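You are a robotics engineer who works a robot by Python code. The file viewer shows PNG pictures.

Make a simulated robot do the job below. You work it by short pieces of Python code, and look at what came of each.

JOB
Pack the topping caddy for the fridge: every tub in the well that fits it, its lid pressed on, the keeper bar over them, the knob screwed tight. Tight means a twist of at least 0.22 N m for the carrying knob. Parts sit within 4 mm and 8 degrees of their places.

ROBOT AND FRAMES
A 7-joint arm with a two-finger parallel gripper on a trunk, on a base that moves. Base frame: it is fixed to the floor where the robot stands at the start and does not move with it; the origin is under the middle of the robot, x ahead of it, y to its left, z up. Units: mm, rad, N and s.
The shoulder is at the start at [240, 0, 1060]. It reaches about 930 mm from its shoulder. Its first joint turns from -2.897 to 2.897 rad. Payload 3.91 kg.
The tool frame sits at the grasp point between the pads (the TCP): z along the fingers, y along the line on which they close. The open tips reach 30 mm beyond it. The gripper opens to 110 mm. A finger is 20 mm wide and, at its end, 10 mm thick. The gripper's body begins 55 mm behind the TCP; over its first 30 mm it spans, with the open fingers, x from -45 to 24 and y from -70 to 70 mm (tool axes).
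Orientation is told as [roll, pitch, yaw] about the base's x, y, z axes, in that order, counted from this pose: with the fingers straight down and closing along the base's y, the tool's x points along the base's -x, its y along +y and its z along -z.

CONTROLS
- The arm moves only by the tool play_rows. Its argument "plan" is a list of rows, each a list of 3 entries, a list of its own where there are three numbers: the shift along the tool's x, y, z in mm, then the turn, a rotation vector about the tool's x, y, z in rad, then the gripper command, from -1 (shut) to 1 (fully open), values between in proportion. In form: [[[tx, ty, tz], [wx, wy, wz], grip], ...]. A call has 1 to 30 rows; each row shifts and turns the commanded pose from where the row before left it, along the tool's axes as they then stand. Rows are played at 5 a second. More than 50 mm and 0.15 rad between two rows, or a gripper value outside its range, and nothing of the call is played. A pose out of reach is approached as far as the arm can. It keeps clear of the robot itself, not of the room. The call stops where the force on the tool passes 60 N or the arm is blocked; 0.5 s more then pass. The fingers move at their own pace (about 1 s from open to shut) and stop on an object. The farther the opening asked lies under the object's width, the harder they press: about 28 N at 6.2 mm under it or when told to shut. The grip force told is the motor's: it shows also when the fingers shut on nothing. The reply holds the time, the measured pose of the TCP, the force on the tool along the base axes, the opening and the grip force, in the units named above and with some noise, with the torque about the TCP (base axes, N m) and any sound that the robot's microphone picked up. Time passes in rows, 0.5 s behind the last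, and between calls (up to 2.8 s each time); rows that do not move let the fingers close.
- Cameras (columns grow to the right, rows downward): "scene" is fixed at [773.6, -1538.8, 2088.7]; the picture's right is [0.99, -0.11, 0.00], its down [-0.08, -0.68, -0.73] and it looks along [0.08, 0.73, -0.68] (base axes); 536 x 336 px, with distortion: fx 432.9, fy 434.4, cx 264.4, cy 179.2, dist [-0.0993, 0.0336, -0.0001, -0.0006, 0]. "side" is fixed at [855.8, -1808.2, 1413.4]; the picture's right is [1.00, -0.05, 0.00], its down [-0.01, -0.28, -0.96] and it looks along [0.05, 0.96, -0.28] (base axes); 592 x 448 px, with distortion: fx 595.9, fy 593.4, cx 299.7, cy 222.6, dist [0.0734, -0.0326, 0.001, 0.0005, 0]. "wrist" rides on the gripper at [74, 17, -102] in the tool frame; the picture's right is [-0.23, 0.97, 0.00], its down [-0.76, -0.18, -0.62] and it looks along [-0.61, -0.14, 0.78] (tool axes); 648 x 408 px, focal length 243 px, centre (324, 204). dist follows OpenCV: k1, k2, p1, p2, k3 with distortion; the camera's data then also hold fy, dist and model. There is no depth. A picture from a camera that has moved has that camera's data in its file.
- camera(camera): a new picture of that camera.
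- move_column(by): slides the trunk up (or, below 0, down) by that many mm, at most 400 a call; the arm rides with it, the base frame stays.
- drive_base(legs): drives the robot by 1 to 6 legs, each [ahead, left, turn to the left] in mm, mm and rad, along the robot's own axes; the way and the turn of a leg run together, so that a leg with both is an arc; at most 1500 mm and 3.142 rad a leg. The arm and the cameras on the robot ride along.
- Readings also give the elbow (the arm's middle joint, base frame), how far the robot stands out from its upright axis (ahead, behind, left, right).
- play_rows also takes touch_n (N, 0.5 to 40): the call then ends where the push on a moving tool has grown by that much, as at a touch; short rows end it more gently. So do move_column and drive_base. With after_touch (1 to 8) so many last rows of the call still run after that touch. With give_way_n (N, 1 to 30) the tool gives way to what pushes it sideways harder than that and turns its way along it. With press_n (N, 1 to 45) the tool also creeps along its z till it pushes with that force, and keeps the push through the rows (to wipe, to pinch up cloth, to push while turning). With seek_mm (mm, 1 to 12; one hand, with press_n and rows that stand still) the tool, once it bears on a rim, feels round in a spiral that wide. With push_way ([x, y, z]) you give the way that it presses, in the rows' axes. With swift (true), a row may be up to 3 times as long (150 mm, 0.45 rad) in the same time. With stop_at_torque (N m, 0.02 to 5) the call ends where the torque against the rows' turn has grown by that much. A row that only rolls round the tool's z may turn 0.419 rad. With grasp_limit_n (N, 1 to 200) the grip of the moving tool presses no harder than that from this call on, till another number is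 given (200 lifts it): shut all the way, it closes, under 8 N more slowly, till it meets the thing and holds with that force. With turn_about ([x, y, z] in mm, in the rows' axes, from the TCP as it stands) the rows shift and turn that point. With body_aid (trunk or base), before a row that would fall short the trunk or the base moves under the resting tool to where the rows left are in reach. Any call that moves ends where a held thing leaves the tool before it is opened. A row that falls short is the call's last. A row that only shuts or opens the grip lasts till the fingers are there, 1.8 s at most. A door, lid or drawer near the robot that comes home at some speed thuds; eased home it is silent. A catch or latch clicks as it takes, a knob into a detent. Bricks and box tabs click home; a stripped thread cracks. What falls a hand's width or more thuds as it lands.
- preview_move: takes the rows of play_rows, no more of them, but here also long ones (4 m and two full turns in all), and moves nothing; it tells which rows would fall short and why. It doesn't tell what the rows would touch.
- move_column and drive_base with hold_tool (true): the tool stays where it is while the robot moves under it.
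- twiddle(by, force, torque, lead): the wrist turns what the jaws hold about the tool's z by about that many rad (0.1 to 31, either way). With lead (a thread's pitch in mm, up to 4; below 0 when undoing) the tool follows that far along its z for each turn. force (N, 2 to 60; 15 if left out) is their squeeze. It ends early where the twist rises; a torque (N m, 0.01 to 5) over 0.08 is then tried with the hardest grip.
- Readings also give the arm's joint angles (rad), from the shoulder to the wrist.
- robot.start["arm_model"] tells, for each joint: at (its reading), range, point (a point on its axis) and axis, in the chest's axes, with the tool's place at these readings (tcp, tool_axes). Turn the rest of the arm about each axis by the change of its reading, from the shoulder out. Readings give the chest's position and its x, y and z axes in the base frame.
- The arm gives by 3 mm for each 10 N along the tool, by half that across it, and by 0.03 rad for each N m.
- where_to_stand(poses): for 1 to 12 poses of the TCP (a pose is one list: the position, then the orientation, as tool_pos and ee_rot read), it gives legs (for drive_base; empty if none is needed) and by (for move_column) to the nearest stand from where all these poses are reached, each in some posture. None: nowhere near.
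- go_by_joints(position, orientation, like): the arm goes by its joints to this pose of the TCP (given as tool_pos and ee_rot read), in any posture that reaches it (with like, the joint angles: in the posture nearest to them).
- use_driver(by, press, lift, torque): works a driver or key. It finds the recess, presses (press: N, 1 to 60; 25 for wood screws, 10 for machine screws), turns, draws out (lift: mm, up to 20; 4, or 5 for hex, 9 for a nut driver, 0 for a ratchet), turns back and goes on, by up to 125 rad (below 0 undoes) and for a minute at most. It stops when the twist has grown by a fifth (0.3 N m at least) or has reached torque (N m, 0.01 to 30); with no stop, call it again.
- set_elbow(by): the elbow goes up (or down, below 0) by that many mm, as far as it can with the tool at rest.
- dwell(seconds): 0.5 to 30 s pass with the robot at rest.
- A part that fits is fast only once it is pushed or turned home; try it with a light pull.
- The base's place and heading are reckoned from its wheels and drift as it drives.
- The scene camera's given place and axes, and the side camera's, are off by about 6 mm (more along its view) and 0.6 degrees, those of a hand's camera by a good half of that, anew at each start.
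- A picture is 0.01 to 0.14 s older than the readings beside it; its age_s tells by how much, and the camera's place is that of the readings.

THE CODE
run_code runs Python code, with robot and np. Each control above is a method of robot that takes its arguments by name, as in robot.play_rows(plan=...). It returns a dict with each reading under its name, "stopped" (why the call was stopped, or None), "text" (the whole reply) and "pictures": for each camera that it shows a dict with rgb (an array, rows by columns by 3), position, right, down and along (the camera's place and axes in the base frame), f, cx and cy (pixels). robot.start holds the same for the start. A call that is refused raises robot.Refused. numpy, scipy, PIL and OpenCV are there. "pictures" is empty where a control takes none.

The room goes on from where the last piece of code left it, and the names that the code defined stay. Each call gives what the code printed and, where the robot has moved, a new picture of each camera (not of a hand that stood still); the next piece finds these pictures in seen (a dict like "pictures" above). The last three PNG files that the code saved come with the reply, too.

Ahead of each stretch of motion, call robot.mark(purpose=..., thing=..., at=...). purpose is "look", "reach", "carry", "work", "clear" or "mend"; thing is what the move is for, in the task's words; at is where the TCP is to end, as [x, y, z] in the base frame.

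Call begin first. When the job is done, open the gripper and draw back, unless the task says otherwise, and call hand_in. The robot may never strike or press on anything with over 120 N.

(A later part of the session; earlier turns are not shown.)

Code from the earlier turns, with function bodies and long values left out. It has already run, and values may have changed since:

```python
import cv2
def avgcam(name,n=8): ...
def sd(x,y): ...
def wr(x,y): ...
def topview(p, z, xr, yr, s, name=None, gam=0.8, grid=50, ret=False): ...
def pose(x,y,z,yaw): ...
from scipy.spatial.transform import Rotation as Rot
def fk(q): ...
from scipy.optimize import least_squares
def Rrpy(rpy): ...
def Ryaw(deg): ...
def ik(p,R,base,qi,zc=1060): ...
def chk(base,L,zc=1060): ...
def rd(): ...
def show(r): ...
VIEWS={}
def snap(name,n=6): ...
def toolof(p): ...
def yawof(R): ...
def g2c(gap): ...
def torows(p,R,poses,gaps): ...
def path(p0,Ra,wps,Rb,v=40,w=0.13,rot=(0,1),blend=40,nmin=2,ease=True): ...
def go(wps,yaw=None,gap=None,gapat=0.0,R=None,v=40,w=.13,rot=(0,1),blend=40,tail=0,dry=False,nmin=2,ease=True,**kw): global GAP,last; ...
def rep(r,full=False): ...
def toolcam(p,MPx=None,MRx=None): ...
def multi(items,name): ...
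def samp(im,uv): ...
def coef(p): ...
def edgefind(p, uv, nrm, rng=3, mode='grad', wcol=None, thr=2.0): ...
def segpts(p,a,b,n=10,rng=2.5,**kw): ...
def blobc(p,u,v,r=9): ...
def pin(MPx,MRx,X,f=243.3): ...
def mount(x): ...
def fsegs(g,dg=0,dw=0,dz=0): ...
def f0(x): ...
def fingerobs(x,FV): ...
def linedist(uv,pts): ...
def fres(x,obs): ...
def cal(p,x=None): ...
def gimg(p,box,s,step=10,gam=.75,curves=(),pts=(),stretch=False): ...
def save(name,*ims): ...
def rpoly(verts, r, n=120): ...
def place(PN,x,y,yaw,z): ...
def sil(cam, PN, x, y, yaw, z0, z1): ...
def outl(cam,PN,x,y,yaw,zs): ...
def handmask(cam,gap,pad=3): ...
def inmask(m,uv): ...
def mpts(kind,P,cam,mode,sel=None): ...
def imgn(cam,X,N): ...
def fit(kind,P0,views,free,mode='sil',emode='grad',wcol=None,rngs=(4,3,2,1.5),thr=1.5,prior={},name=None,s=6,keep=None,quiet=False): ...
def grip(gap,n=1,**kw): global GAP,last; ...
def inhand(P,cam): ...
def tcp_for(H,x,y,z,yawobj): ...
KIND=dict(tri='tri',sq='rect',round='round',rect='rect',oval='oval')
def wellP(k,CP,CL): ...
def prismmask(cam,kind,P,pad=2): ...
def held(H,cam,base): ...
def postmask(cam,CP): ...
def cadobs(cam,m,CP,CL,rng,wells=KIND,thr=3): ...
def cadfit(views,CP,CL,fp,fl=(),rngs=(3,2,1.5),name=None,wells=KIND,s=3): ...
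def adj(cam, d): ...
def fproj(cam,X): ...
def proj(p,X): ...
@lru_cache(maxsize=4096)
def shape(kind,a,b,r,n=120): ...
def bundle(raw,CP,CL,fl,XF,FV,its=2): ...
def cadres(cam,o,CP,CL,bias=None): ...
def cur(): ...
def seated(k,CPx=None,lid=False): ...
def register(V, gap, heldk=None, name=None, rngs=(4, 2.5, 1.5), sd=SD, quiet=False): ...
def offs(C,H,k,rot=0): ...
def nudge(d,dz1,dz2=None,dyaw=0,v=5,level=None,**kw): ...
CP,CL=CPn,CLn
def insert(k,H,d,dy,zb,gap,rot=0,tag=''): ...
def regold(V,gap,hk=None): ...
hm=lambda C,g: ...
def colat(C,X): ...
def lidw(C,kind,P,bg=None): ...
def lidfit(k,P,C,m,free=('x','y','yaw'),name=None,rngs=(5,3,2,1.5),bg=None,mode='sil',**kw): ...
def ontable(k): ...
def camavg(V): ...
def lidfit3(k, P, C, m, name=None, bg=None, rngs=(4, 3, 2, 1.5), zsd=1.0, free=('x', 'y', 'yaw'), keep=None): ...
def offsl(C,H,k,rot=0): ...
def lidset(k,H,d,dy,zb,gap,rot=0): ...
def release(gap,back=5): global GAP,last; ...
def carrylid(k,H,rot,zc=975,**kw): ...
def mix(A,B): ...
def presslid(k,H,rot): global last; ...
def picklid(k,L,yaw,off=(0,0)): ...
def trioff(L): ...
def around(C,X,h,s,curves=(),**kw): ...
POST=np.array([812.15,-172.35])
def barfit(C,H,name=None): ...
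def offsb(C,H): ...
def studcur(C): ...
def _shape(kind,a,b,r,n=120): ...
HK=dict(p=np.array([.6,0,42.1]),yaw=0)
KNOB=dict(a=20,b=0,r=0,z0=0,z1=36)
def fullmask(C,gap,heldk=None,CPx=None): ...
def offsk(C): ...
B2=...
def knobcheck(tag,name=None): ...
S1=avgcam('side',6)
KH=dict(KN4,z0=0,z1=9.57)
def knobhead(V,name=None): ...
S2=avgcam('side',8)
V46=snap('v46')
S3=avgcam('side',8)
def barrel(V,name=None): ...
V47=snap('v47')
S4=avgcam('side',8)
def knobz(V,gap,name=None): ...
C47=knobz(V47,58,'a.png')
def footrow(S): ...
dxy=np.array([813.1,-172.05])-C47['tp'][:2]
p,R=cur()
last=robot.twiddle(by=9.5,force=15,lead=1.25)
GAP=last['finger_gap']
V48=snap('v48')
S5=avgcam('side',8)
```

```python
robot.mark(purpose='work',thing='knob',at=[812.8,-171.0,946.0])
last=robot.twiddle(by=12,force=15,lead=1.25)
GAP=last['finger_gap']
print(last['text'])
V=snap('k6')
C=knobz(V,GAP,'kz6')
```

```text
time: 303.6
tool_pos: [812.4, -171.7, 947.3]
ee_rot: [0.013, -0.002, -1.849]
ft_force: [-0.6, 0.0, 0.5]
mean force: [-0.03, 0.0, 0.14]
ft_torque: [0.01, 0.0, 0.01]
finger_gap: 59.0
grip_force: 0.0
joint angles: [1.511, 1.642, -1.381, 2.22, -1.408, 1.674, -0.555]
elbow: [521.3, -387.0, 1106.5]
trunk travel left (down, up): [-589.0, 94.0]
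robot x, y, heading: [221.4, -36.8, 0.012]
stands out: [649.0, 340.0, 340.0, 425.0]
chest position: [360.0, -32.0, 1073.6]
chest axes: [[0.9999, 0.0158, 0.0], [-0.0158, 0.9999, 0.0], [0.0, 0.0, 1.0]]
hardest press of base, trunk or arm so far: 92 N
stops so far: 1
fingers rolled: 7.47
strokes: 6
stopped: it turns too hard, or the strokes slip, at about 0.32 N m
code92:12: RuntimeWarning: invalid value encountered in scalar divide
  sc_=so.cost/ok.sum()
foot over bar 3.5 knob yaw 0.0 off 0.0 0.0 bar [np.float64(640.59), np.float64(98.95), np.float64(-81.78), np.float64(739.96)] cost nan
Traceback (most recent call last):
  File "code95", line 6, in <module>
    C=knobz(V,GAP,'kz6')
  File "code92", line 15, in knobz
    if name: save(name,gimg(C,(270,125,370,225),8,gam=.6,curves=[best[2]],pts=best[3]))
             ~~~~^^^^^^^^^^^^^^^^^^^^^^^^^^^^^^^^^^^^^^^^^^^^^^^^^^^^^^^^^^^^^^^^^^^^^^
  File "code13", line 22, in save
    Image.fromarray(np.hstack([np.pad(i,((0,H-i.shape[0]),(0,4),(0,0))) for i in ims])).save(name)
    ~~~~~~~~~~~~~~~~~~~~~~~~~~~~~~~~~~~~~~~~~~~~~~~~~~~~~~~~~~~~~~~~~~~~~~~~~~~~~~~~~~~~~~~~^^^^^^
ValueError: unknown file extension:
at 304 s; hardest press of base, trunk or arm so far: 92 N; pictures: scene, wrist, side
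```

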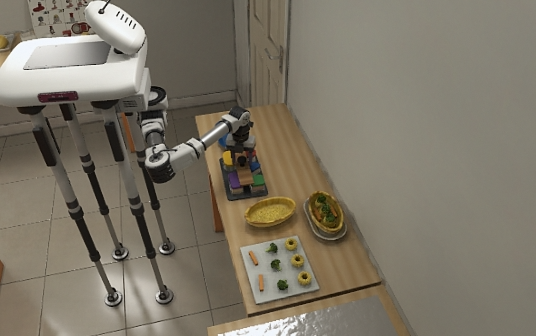

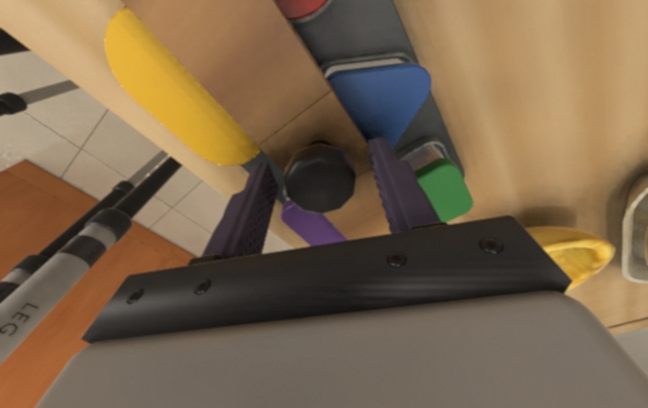

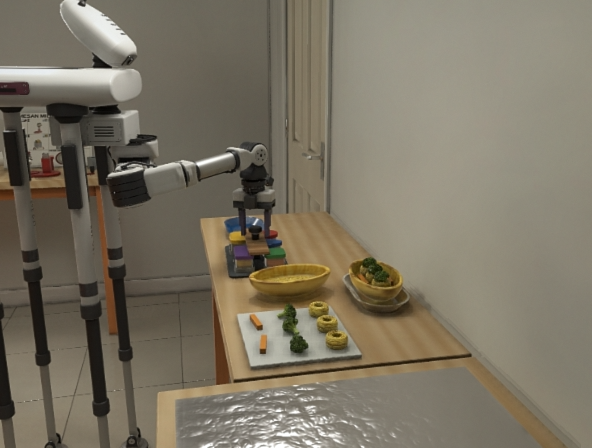

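```python
print(B2,KH,POST,CP)
print(cur())
```

```text
{'x': np.float64(811.8360903132578), 'y': np.float64(-171.68440031955848), 'yaw': np.float64(96.8513237479127), 'a': np.float64(113.68390396554679), 'b': np.float64(27.63920598709935), 'r': 0.3, 'z0': 896, 'z1': np.float64(905.8747985473037)} {'x': np.float64(675.440488443785), 'y': np.float64(257.5297965136956), 'yaw': np.float64(17.320994596509063), 'a': np.float64(18.31411058228053), 'b': 0, 'r': 0, 'z0': 0, 'z1': 9.57} [ 812.15 -172.35] {'x': np.float64(812.8243819800625), 'y': np.float64(-172.38235431690288), 'yaw': np.float64(6.57379912324971), 'z': np.float64(860.849290405472)}
(array([ 812.66751092, -172.94860861,  946.74872816]), array([[ 0.27385836,  0.96170474,  0.01120647],
       [ 0.96176288, -0.27379279, -0.0070474 ],
       [-0.00370926,  0.01270796, -0.99991237]]))
at 304 s; hardest press of base, trunk or arm so far: 92 N; pictures: none, as the robot has not moved
```

```python
V=snap('k6')
print(V['position'],V['along'])
coef(V);C0=cal(V);print(C0['position'],C0['along'])
C=register(V,GAP,('round',HK,KNOB),name='reg.png')
print(C['position'])
S6=avgcam('side',10)
print(footrow(S5));print(footrow(S6))
save('side.png',gimg(S5,(215,195,300,285),8),gimg(S6,(215,195,300,285),8))
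X,N,sel=mpts('rect',dict(B2,z1=904),C0,'top')
save('w.png',gimg(C0,(60,0,600,300),2.6,curves=[proj(C0,X)]+[proj(C0,mpts(KIND[k],wellP(k,CP,CL),C0,'top')[0]) for k in KIND]))
```

```text
[ 848.5 -106.9 1047.8] [-0.29339975 -0.5514088  -0.78093849]
[ 849.90900248 -109.84443042 1046.17497552] [-0.29641586 -0.55271545 -0.77887307]
register [-0.39  1.77 -0.24  0.06  0.01 -0.02] {'tri': 34, 'sq': 6, 'round': 15} med 0.11
[ 849.56034792 -108.19017119 1045.99059193]
[14. 14. 11. 13. 12. 11.  6. 22. 53. 57. 56.]
[24. 46. 35. 12. 11. 11.  9. 10. 42. 56. 60.]
at 304 s; hardest press of base, trunk or arm so far: 92 N; pictures: reg.png, side.png, w.png
```

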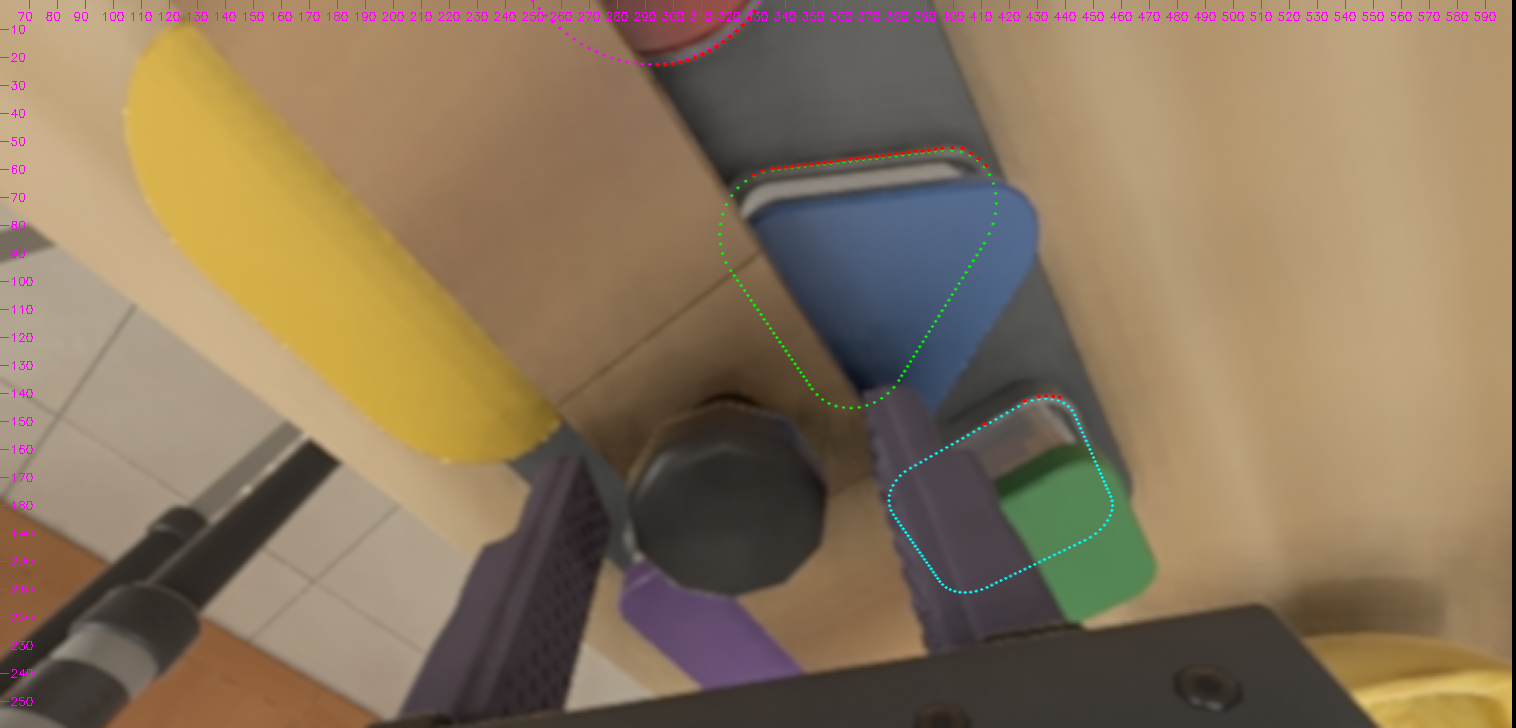

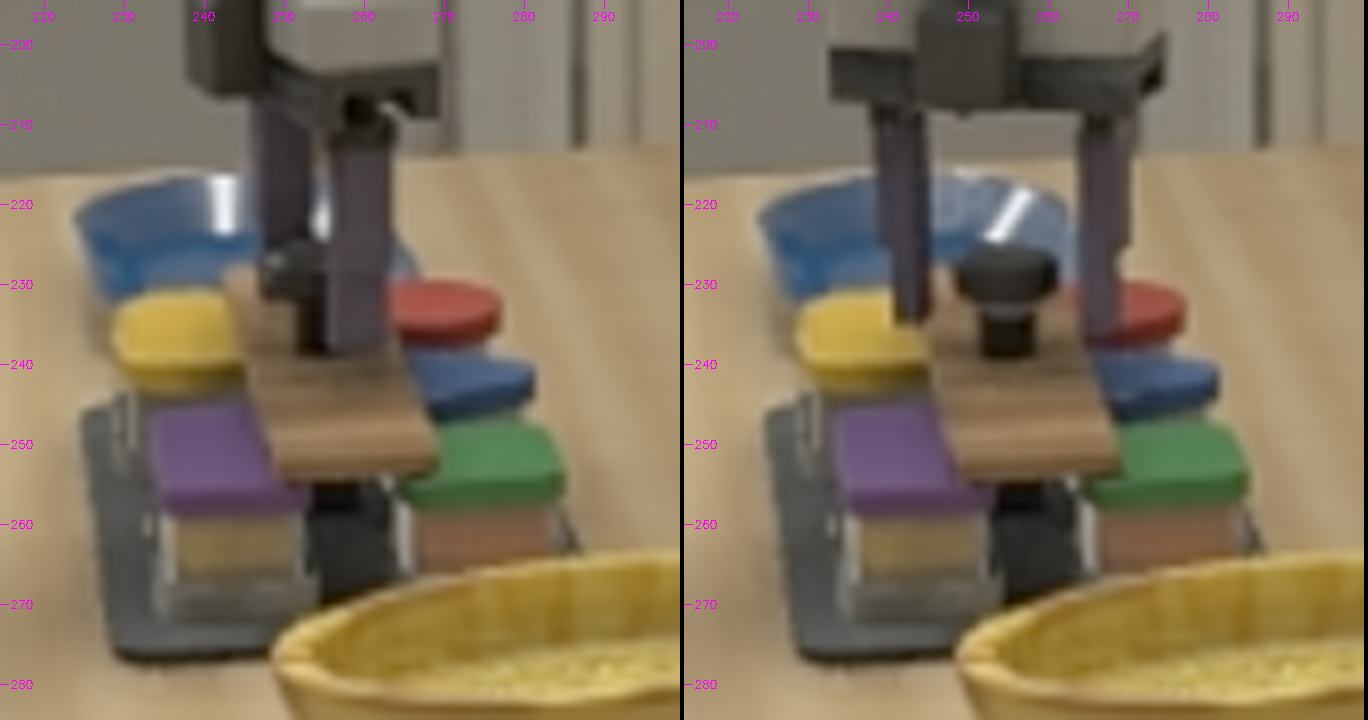

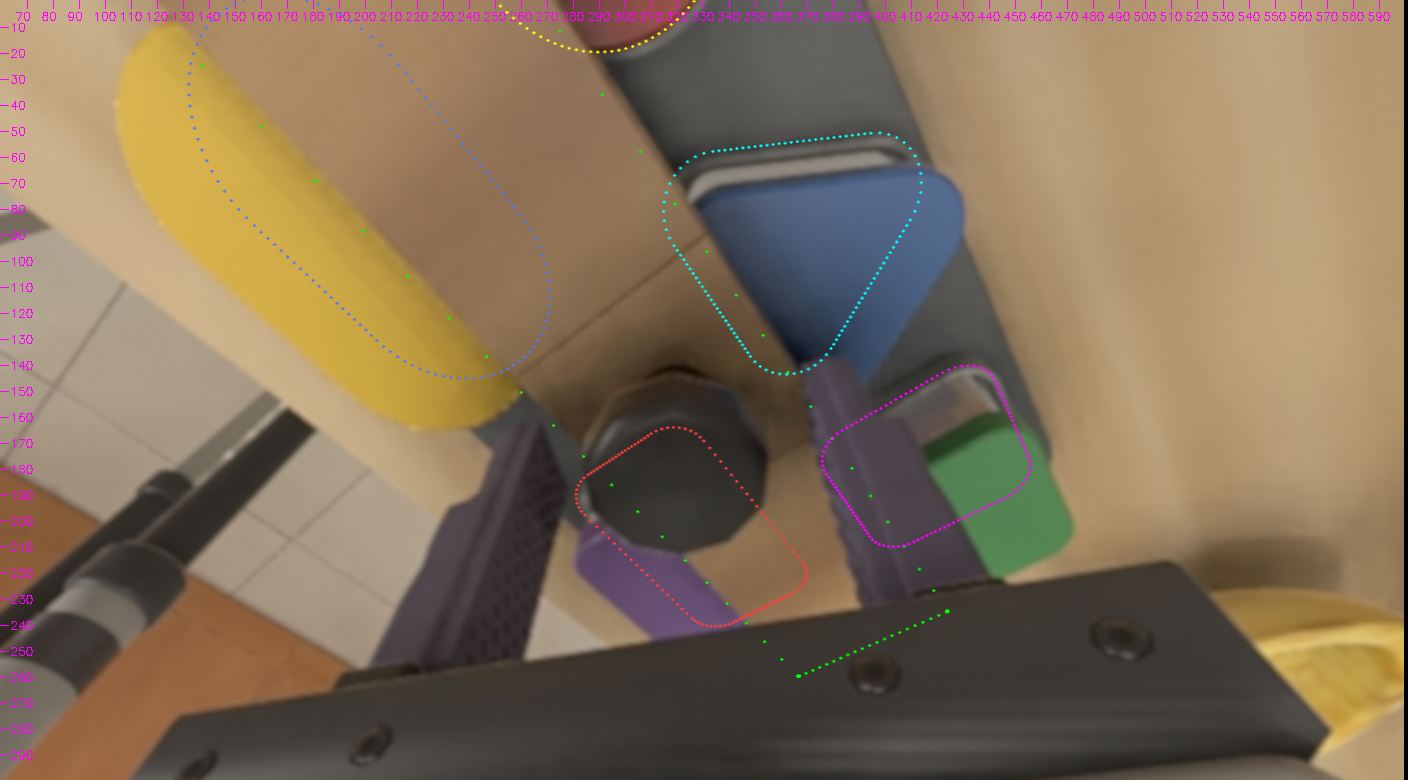

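```python
m=handmask(C,GAP)|prismmask(C,'round',held(HK,C,KNOB),5)
kp=lambda X,N,sel,cam:((X-cam['position'])@cam['along']>40)
P0=dict(B2,z1=904)
try:
    X,N,sel=mpts('rect',P0,C,'top');uv=proj(C,X);print(len(uv),((X-C['position'])@C['along']).min())
    save('w.png',gimg(C,(60,0,600,300),2.6,curves=[uv[(X-C['position'])@C['along']>40]]))
except Exception as e: print(e)
d=np.abs(S6['rgbf']-S5['rgbf']).mean(2)
save('d.png',np.clip(cv2.resize(np.dstack([d[195:300,205:310]]*3)*6,None,fx=7,fy=7,interpolation=cv2.INTER_NEAREST),0,255).astype(np.uint8))
```

```text
120 88.74576705817786
at 304 s; hardest press of base, trunk or arm so far: 92 N; pictures: w.png, d.png
```

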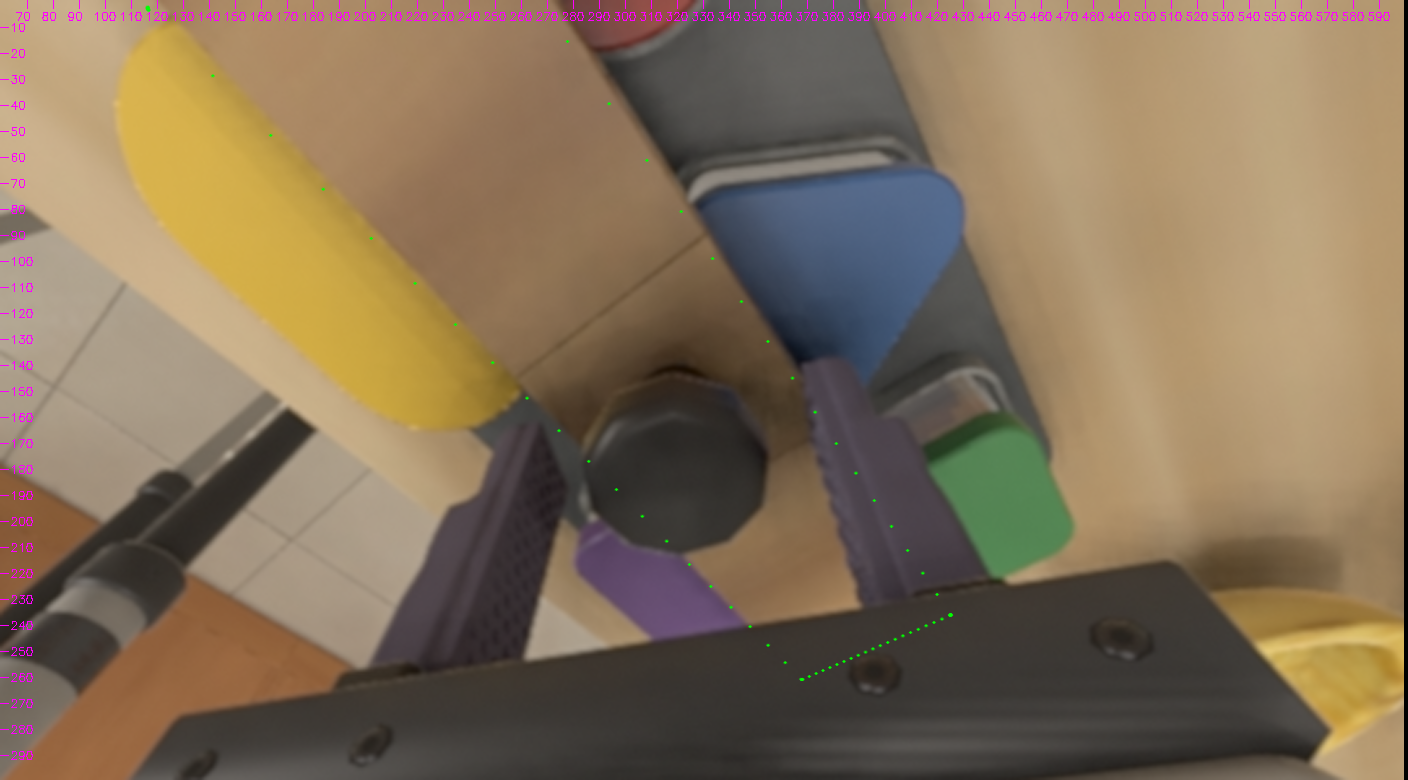

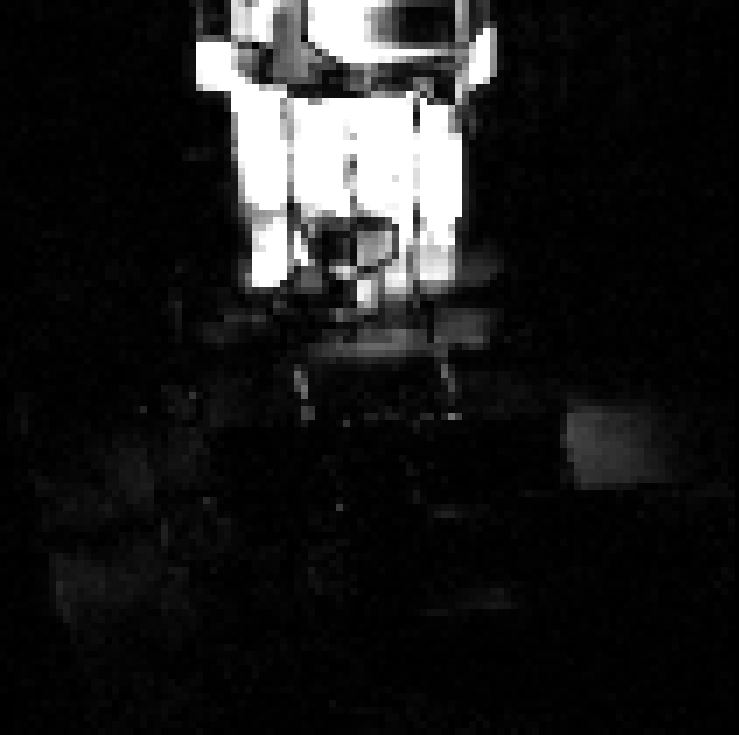

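```python
B=fit('rect',dict(B2,z1=904),[(C,m)],['x','y','yaw','z1'],mode='top',rngs=(8,6,4,3,2,1.5),thr=3,keep=kp,prior={'x':(812.2,2),'y':(-172.3,.5),'z1':(904,2)},name='b.png')
m2=handmask(C,GAP-3,1);best=None
for y0 in (0,12,24):
    P=dict(KH,x=812.2,y=-172.3,yaw=y0,z0=B['z1']+25.5,z1=B['z1']+25.5+9.57)
    for rng in (5,4,3,2,1.5):
        X,N,sel=mpts('poly10',P,C,'sil');uv,n=imgn(C,X,N);off,st,ok=edgefind(C,uv,n,rng,'grad',(1,1,1),6);ok&=~inmask(m2,uv);e=uv+off[:,None]*n
        mk=lambda v:dict(P,x=v[0],y=v[1],yaw=v[2],z0=v[3],z1=v[3]+9.57)
        so=least_squares(lambda v:np.r_[((proj(C,mpts('poly10',mk(v),C,'sil',sel)[0])-e)*n).sum(1)[ok],(v[0]-812.2)*1,(v[1]+172.3)*1],[P['x'],P['y'],P['yaw'],P['z0']],loss='soft_l1');P=mk(so.x)
    sc_=so.cost/ok.sum()
    if best is None or sc_<best[0]: best=(sc_,P,uv,e[ok])
P=best[1];print(best[0],{k:round(float(v),2) for k,v in P.items()},'foot over bar',P['z0']-25-B['z1'])
save('k.png',gimg(C,(270,125,370,225),8,gam=.6,curves=[best[2]],pts=best[3]))
```

```text
rect {'x': 814.44, 'y': -172.29, 'yaw': 96.1, 'a': 113.68, 'b': 27.64, 'r': 0.3, 'z0': 896.0, 'z1': 907.19} n 19 med 0.14
0.06553037507488531 {'x': 812.64, 'y': -172.55, 'yaw': 9.26, 'a': 18.31, 'b': 0.0, 'r': 0.0, 'z0': 928.46, 'z1': 938.03} foot over bar -3.7254461281117983
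at 304 s; hardest press of base, trunk or arm so far: 92 N; pictures: b.png, k.png
```

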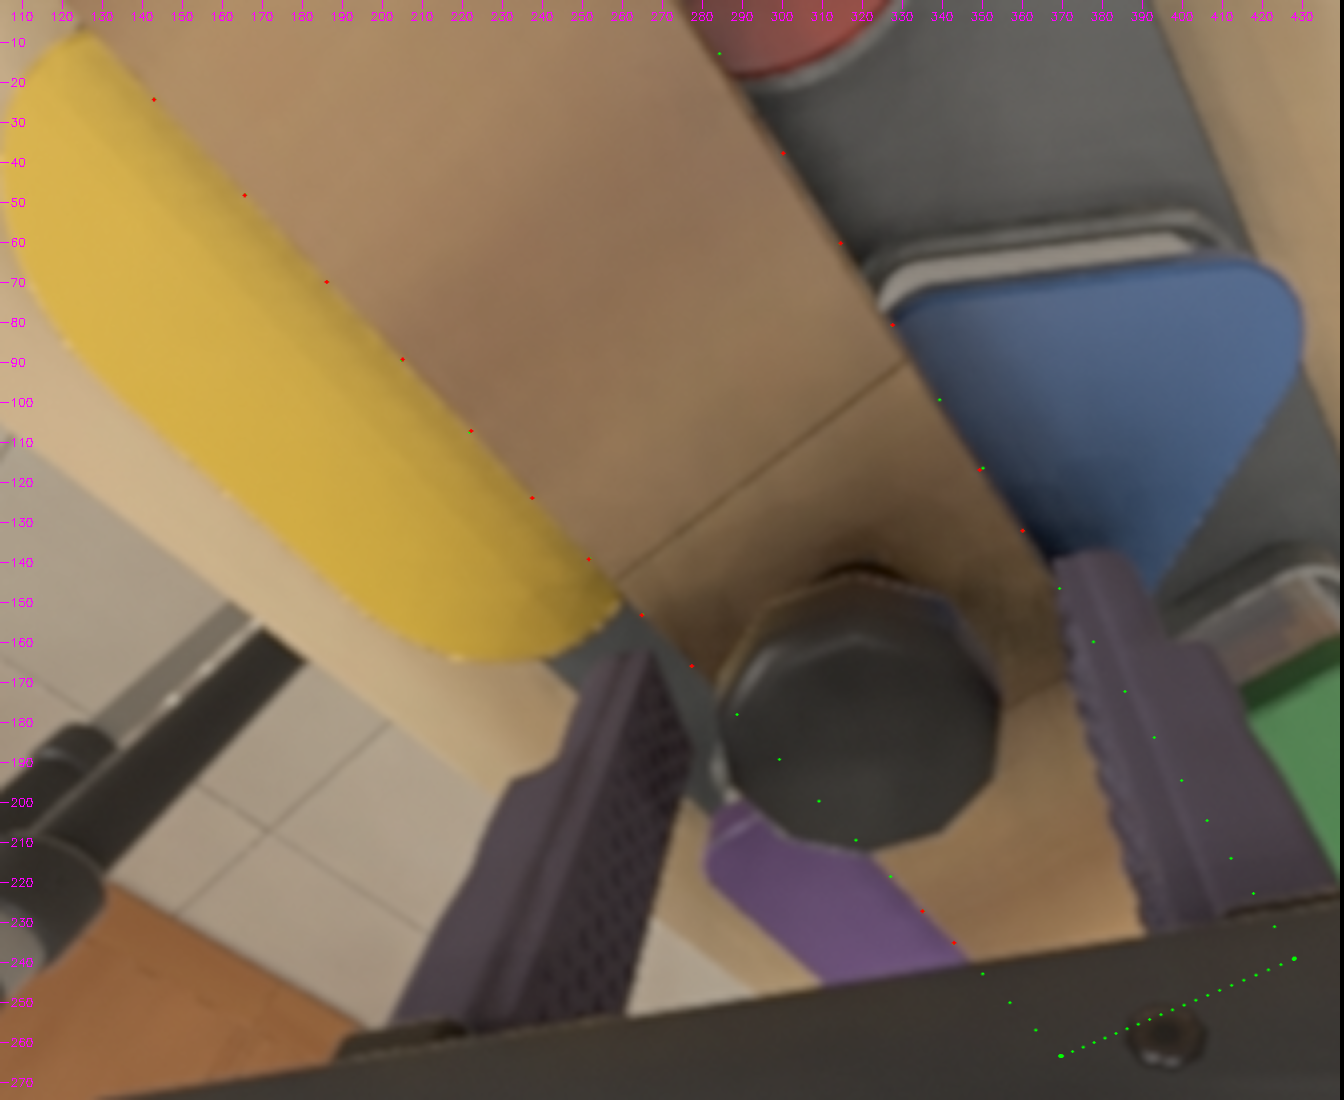

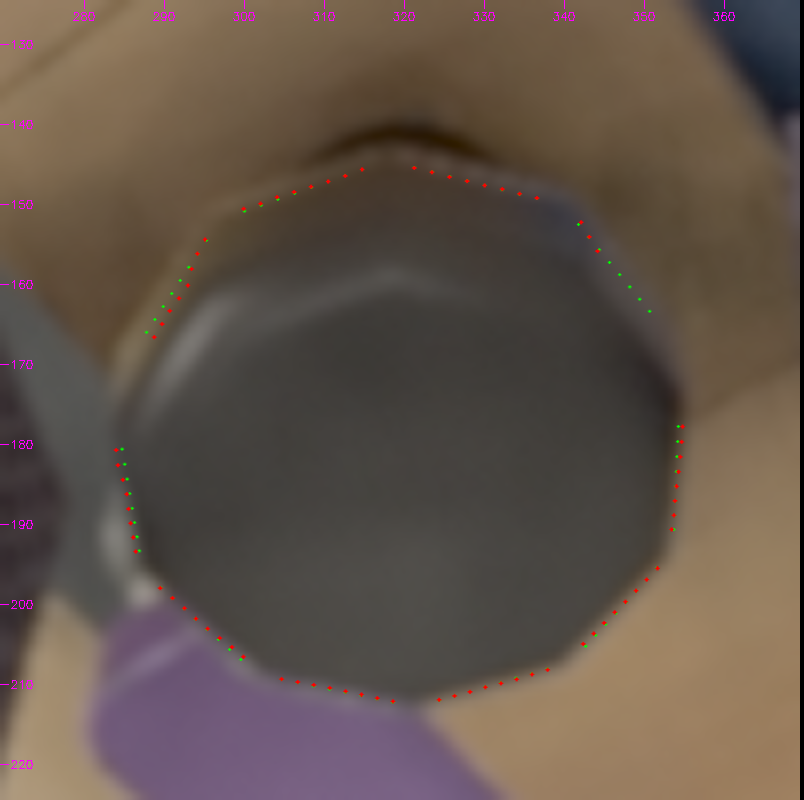

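```python
print(list(VIEWS)[-8:])
def kfit(C,gap,z):
    m2=handmask(C,gap-3,1);best=None
    for y0 in (0,12,24):
        P=dict(KH,x=812.2,y=-172.3,yaw=y0,z0=z,z1=z+9.57)
        for rng in (5,4,3,2,1.5):
            X,N,sel=mpts('poly10',P,C,'sil');uv,n=imgn(C,X,N);off,st,ok=edgefind(C,uv,n,rng,'grad',(1,1,1),6);ok&=~inmask(m2,uv);e=uv+off[:,None]*n
            mk=lambda v:dict(P,x=v[0],y=v[1],yaw=v[2],z0=v[3],z1=v[3]+9.57)
            so=least_squares(lambda v:np.r_[((proj(C,mpts('poly10',mk(v),C,'sil',sel)[0])-e)*n).sum(1)[ok],(v[0]-812.2)*1,(v[1]+172.3)*1],[P['x'],P['y'],P['yaw'],P['z0']],loss='soft_l1');P=mk(so.x)
        sc_=so.cost/ok.sum()
        if best is None or sc_<best[0]: best=(sc_,P)
    return best
for k in list(VIEWS)[-5:]:
    Vk=VIEWS[k];g=Vk.get('gap',58.7)
    try:
        Ck=register(Vk,g,('round',HK,KNOB),quiet=True)
        b=kfit(Ck,g,931);mm=handmask(Ck,g)|prismmask(Ck,'round',held(HK,Ck,KNOB),5)
        B=fit('rect',dict(B2,z1=904),[(Ck,mm)],['x','y','yaw','z1'],mode='top',rngs=(8,6,4,3,2,1.5),thr=3,keep=kp,prior={'x':(812.2,2),'y':(-172.3,.5),'z1':(904,2)},quiet=True)
        print(k,round(g,1),toolof(Vk)[0].round(1),yawof(toolof(Vk)[1]).round(1),round(b[0],3),{q:round(float(b[1][q]),2) for q in('x','y','yaw','z0')},{q:round(float(B[q]),2) for q in('x','y','yaw','z1')})
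    except Exception as e: print(k,e)
print(S6['rgbf'][220:244,252:258].mean((1,2)).round(0))
print(S5['rgbf'][220:244,249:254].mean((1,2)).round(0))
print(S6['rgbf'][220:244,249:254].mean((1,2)).round(0))
```

```text
['v44', 'k1', 'k2', 'v45', 'v46', 'v47', 'v48', 'k6']
v45 58.7 [ 812.6 -173.4  951.6] [  -0.    -0.4 -111.5] 0.045 {'x': 812.51, 'y': -172.38, 'yaw': 15.58, 'z0': 933.03} {'x': 812.76, 'y': -171.78, 'yaw': 96.3, 'z1': 904.2}
v46 58.7 [ 812.  -171.8  951.8] [  -0.    -0.3 -151.1] 0.053 {'x': 812.39, 'y': -171.99, 'yaw': 11.76, 'z0': 933.44} {'x': 813.54, 'y': -171.86, 'yaw': 96.38, 'z1': 905.3}
v47 58.7 [ 812.1 -173.1  948.5] [  -0.7   -0.3 -152.6] 0.043 {'x': 812.4, 'y': -172.21, 'yaw': 9.81, 'z0': 932.27} {'x': 813.39, 'y': -171.89, 'yaw': 96.5, 'z1': 904.99}
v48 58.7 [ 812.8 -171.7  947.7] [   0.3   -0.4 -156.7] 0.036 {'x': 812.54, 'y': -172.4, 'yaw': 41.39, 'z0': 930.61} {'x': 813.5, 'y': -171.92, 'yaw': 96.52, 'z1': 905.28}
k6 58.7 [ 812.9 -174.2  946.2] [   0.7   -0.3 -105.8] 0.066 {'x': 812.64, 'y': -172.55, 'yaw': 9.26, 'z0': 928.46} {'x': 814.44, 'y': -172.29, 'yaw': 96.1, 'z1': 907.19}
[148. 152. 150. 148. 148.  78.  47.  42.  33.  24.  23.  22.  23.  44.
  32.  12.  12.  12.  10.  13.  45.  57.  61.  72.]
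[28. 29. 30. 26. 22. 30. 37. 45. 36. 24. 23. 21. 26. 44. 44. 46. 44. 40.
 34. 44. 61. 64. 59. 71.]
[103. 100.  97.  98. 106.  65.  50.  43.  32.  23.  22.  23.  36.  60.
  55.  53.  49.  41.  33.  37.  56.  63.  62.  76.]
at 304 s; hardest press of base, trunk or arm so far: 92 N; pictures: none, as the robot has not moved
```

```python
robot.mark(purpose='work',thing='knob',at=[812.5,-172.4,946.8])
grip(0)
T0=last['ft_torque']
last=robot.play_rows(plan=[[[0,0,0],[0,0,0.012],-1]]*20,stop_at_torque=0.28)
GAP=0
print(last['text'])
rep(last)
```

```text
TCP [ 812.9 -174.2  946.2] rpy [   0.71   -0.32 -105.85] | read [812.4, -171.7, 947.3] F [-0.5, -0.6, 0.6] T [0.01, 0.0, 0.03] gap 38.2 gf 28.2 stopped None
    mean force: [0.09, 0.1, 0.05] ; joint angles: [1.511, 1.642, -1.381, 2.22, -1.408, 1.674, -0.555] ; elbow: [521.3, -387.0, 1106.5] ; joints allow a turn about the tool's z of: [3.491, -2.443] ; hardest press of base, trunk or arm so far: 92 N ; stops so far: 1 | chest z 1073.6
time: 305.9
tool_pos: [812.4, -171.7, 947.3]
ee_rot: [0.011, -0.003, -1.86]
ft_force: [0.5, -0.3, 0.0]
ft_torque: [0.03, 0.03, -0.11]
finger_gap: 38.2
grip_force: 27.9
joint angles: [1.511, 1.644, -1.381, 2.22, -1.408, 1.672, -0.543]
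elbow: [521.3, -384.4, 1110.3]
joints allow a turn about the tool's z of: [3.491, -2.443]
trunk travel left (down, up): [-589.0, 94.0]
robot x, y, heading: [221.4, -36.8, 0.012]
stands out: [649.0, 340.0, 340.0, 425.0]
chest position: [360.0, -32.0, 1073.6]
chest axes: [[0.9999, 0.0159, 0.0], [-0.0159, 0.9999, 0.0], [0.0, 0.0, 1.0]]
hardest press of base, trunk or arm so far: 92 N
stops so far: 1
stopped in row 3: the torque grew by the amount asked; the commanded pose is now the measured one
TCP [ 812.1 -174.8  945.6] rpy [   0.68   -0.3  -106.56] | read [812.4, -171.7, 947.3] F [0.5, -0.3, 0.0] T [0.03, 0.03, -0.11] gap 38.2 gf 27.9 stopped stopped in row 3: the torque grew by the amount asked; the commanded pose is now the measured one
    joint angles: [1.511, 1.644, -1.381, 2.22, -1.408, 1.672, -0.543] ; elbow: [521.3, -384.4, 1110.3] ; joints allow a turn about the tool's z of: [3.491, -2.443] ; hardest press of base, trunk or arm so far: 92 N ; stops so far: 1 ; stopped in row 3: the torque grew by the amount asked; the commanded pose is now the measured one | chest z 1073.6
at 306 s; hardest press of base, trunk or arm so far: 92 N; pictures: scene, wrist, side
```

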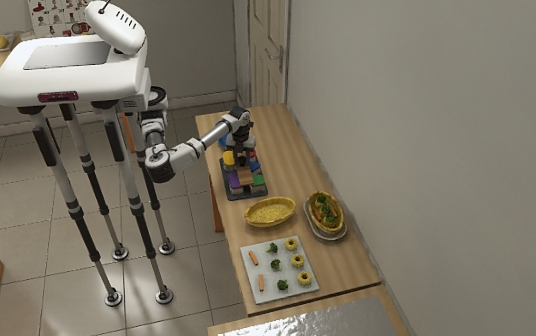

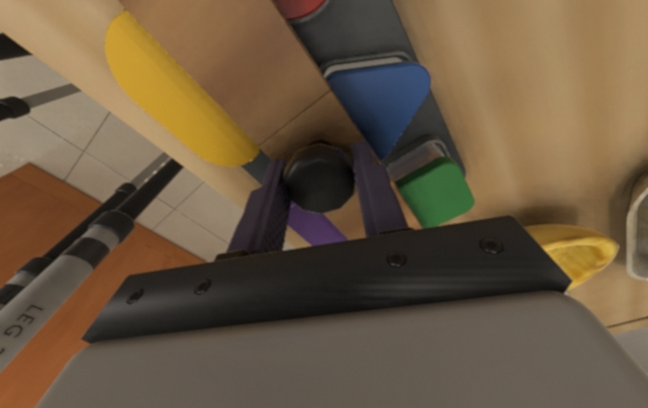

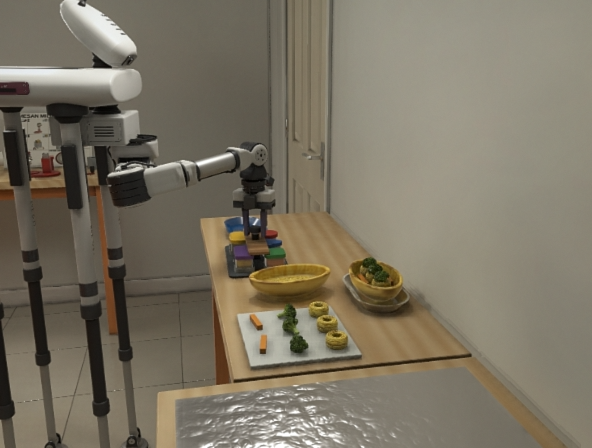

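```python
am=robot.start['arm_model'];print(am if len(str(am))<2500 else str(am)[:2500])
print(last['joint angles'],last['chest position'])
```

```text
{'at': [0.61994, 1.95302, -0.79692, 2.01498, -0.82345, 2.00992, -1.41511], 'range': [[-2.86234, 2.86234], [-1.15192, 2.16421], [-2.56563, 2.56563], [0.03491, 2.56563], [-2.86234, 2.86234], [-2.00713, 2.00713], [-3.00197, 3.00197]], 'point': [[100.0, 0.0, 100.0], [100.0, 0.0, 0.0], [181.6, -58.2, 40.3], [379.0, -168.2, 157.1], [390.0, -71.3, 227.8], [355.5, 147.6, 332.0], [355.5, 147.6, 262.0]], 'axis': [[0.0, 0.0, -1.0], [-0.581, -0.8139, 0.0], [0.7552, -0.5391, 0.3729], [-0.6232, -0.4138, 0.6636], [-0.1408, 0.894, 0.4253], [-0.9878, -0.1554, -0.0003], [0.0003, 0.0002, -1.0]], 'slides': [False, False, False, False, False, False, False], 'tcp': [355.5, 147.6, 127.0], 'tool_axes': [[-1.0, -0.0003, -0.0003], [-0.0003, 1.0, 0.0002], [0.0003, 0.0002, -1.0]]}
[1.511, 1.644, -1.381, 2.22, -1.408, 1.672, -0.543] [360.0, -32.0, 1073.6]
at 306 s; hardest press of base, trunk or arm so far: 92 N; pictures: none, as the robot has not moved
```

```python
def fkall(q):
    pts=np.array(am['point'],float);ax=np.array(am['axis'],float);tcp=np.array(am['tcp'],float)
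    for i in range(7):
        Rq=Rot.from_rotvec(ax[i]/np.linalg.norm(ax[i])*(q[i]-am['at'][i])).as_matrix()
        tcp=pts[i]+Rq@(tcp-pts[i]);pts[i+1:]=pts[i]+(pts[i+1:]-pts[i])@Rq.T;ax[i+1:]=ax[i+1:]@Rq.T
    return pts,ax,tcp
for dvec in ([0,0,90],[0,0,70],[-30,0,90],[30,0,90]):
    q=np.array(last['joint angles']);e0=fkall(q)[0][3]
    for i in range(30):
        pts,ax,tcp=fkall(q);J=np.vstack([np.cross(ax,tcp-pts).T/1000,ax.T]);q=q+np.linalg.pinv(J)@np.r_[np.array(dvec)/30/1000,0,0,0]
    print(dvec,(fkall(q)[0][3]-e0).round(0),q.round(2))
print(fkall(np.array(last['joint angles']))[0][3]+last['chest position'])
```

```text
[0, 0, 90] [ 4.  8. 46.] [ 1.49  1.75 -1.19  2.13 -1.22  1.78 -0.56]
[0, 0, 70] [ 3.  6. 35.] [ 1.5   1.73 -1.23  2.15 -1.26  1.75 -0.55]
[-30, 0, 90] [-22.   4.  43.] [ 1.57  1.74 -1.15  2.21 -1.19  1.78 -0.54]
[30, 0, 90] [30. 14. 48.] [ 1.42  1.76 -1.23  2.04 -1.25  1.78 -0.58]
[ 515.96891204 -387.7996519  1106.56749764]
at 306 s; hardest press of base, trunk or arm so far: 92 N; pictures: none, as the robot has not moved
```

```python
p,R=cur()
robot.mark(purpose='clear',thing='knob',at=[812.4,-171.7,1027.3])
up=R.T@np.array([0,0,1.])
rows=[[[0,0,0],[0,0,0],g2c(70)]]+[[list(up*d),[0,0,0],g2c(70)] for d in (6,16,22,22,14)]
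last=robot.play_rows(plan=rows);GAP=70
rep(last)
V=snap('end')
S7=avgcam('side',10);SC7=avgcam('scene',10)
save('e1.png',gimg(V,(120,20,560,300),3.2))
save('e2.png',gimg(S6,(205,195,305,290),7),gimg(S7,(205,195,305,290),7))
save('e3.png',gimg(SC7,(180,90,400,320),4.5))
```

```text
TCP [ 811.6 -172.4 1024.2] rpy [   0.66   -0.14 -106.55] | read [812.3, -172.3, 1023.9] F [0.2, 0.6, -0.4] T [-0.04, 0.0, 0.01] gap 70.2 gf 0.1 stopped None
    joint angles: [1.515, 1.792, -1.243, 2.143, -1.216, 1.712, -0.574] ; elbow: [517.8, -376.4, 1165.4] ; joints allow a turn about the tool's z of: [1.047, -2.443] ; hardest press of base, trunk or arm so far: 92 N ; stops so far: 1 | chest z 1076.3
at 308 s; hardest press of base, trunk or arm so far: 92 N; pictures: scene, wrist, side, e1.png, e2.png, e3.png
```

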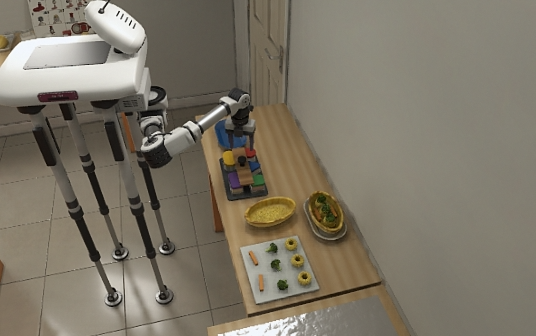

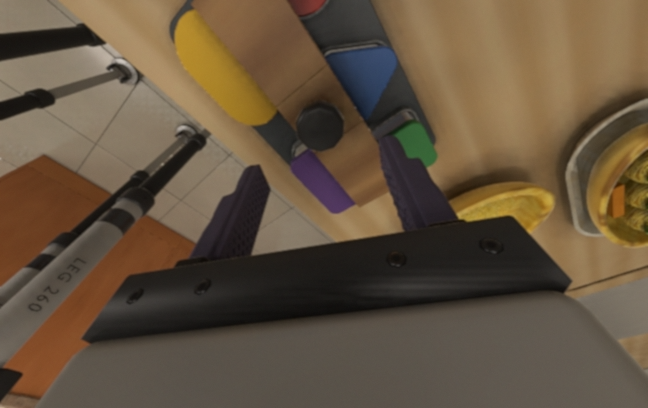

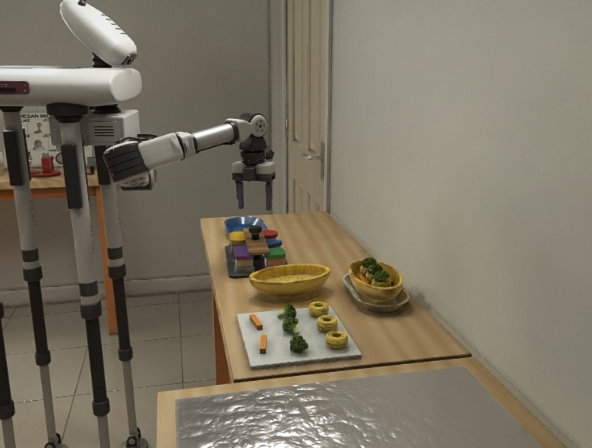

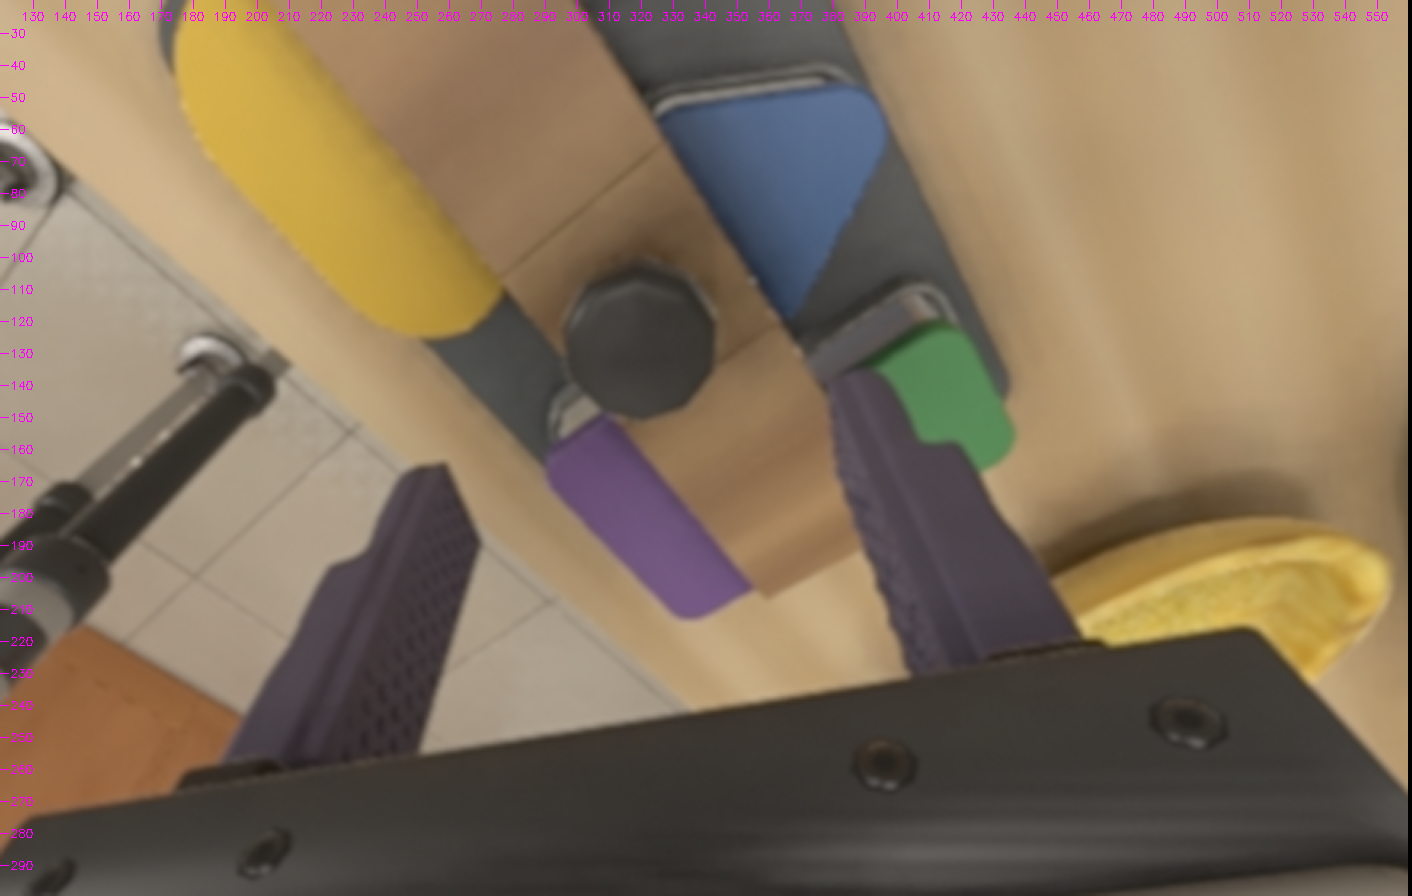

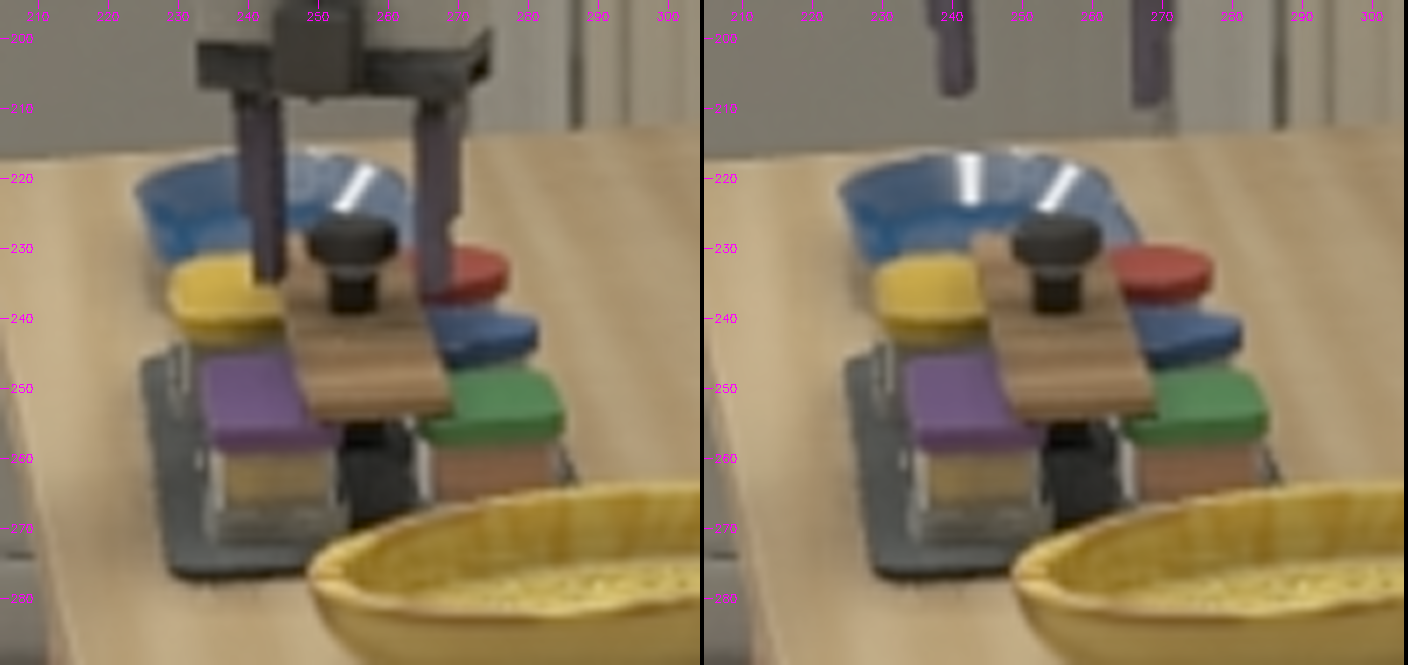

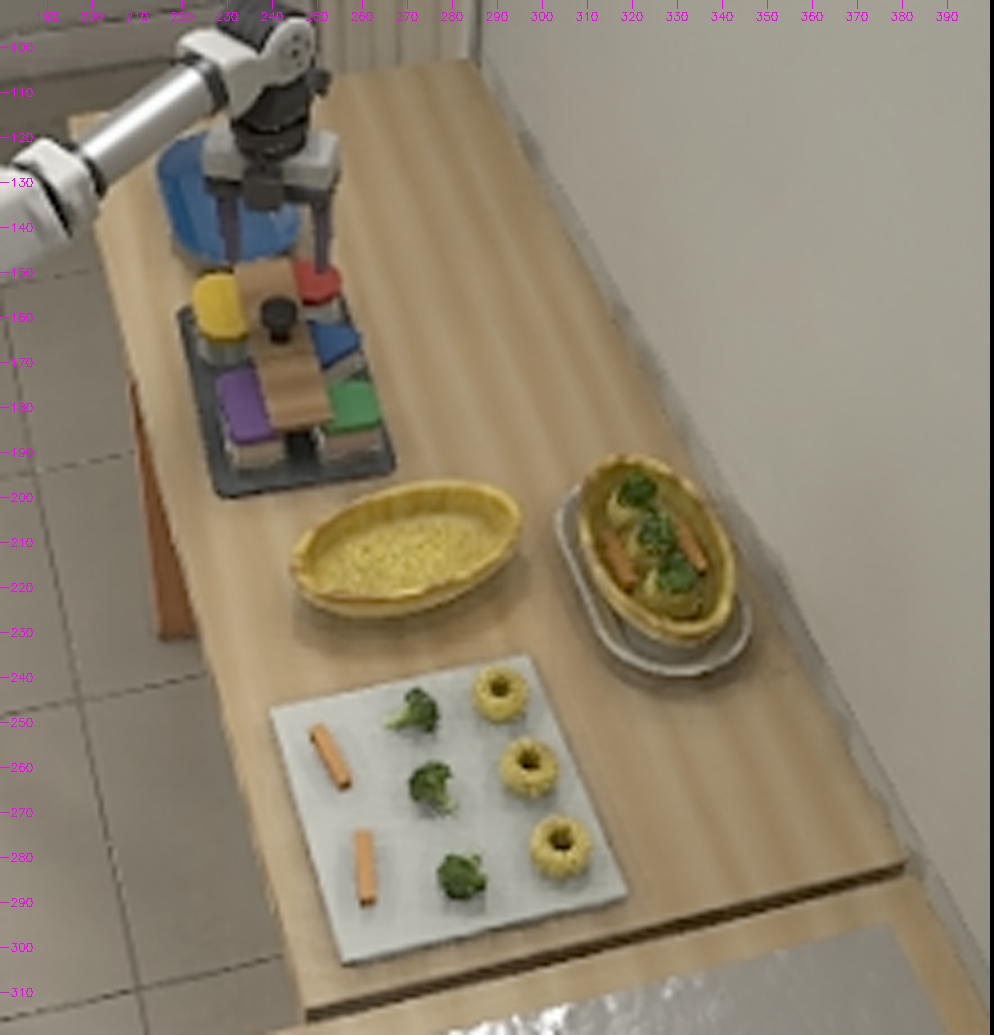

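```python
Ck=register(V,70,None,quiet=False)
b=kfit(Ck,70,928.5);print(round(b[0],3),{q:round(float(b[1][q]),2) for q in('x','y','yaw','z0')})
B=fit('rect',dict(B2,z1=904),[(Ck,handmask(Ck,70))],['x','y','yaw','z1'],mode='top',rngs=(5,4,3,2,1.5),thr=3,keep=kp,prior={'x':(812.2,2),'y':(-172.3,2),'z1':(904,2)})
d=np.abs(S7['rgbf']-S6['rgbf']).mean(2);print(d[240:280,222:292].max().round(1))
```

```text
register [ 0.9  -0.24 -0.38 -0.03 -0.08  0.01] {'tri': 23, 'round': 12} med 0.13
0.087 {'x': 811.73, 'y': -173.56, 'yaw': 7.38, 'z0': 924.64}
rect {'x': 813.44, 'y': -171.69, 'yaw': 96.32, 'a': 113.68, 'b': 27.64, 'r': 0.3, 'z0': 896.0, 'z1': 904.1} n 66 med 0.23
19.7
at 308 s; hardest press of base, trunk or arm so far: 92 N; pictures: none, as the robot has not moved
```

Request:
hand_in()

```text
Handed in.
```

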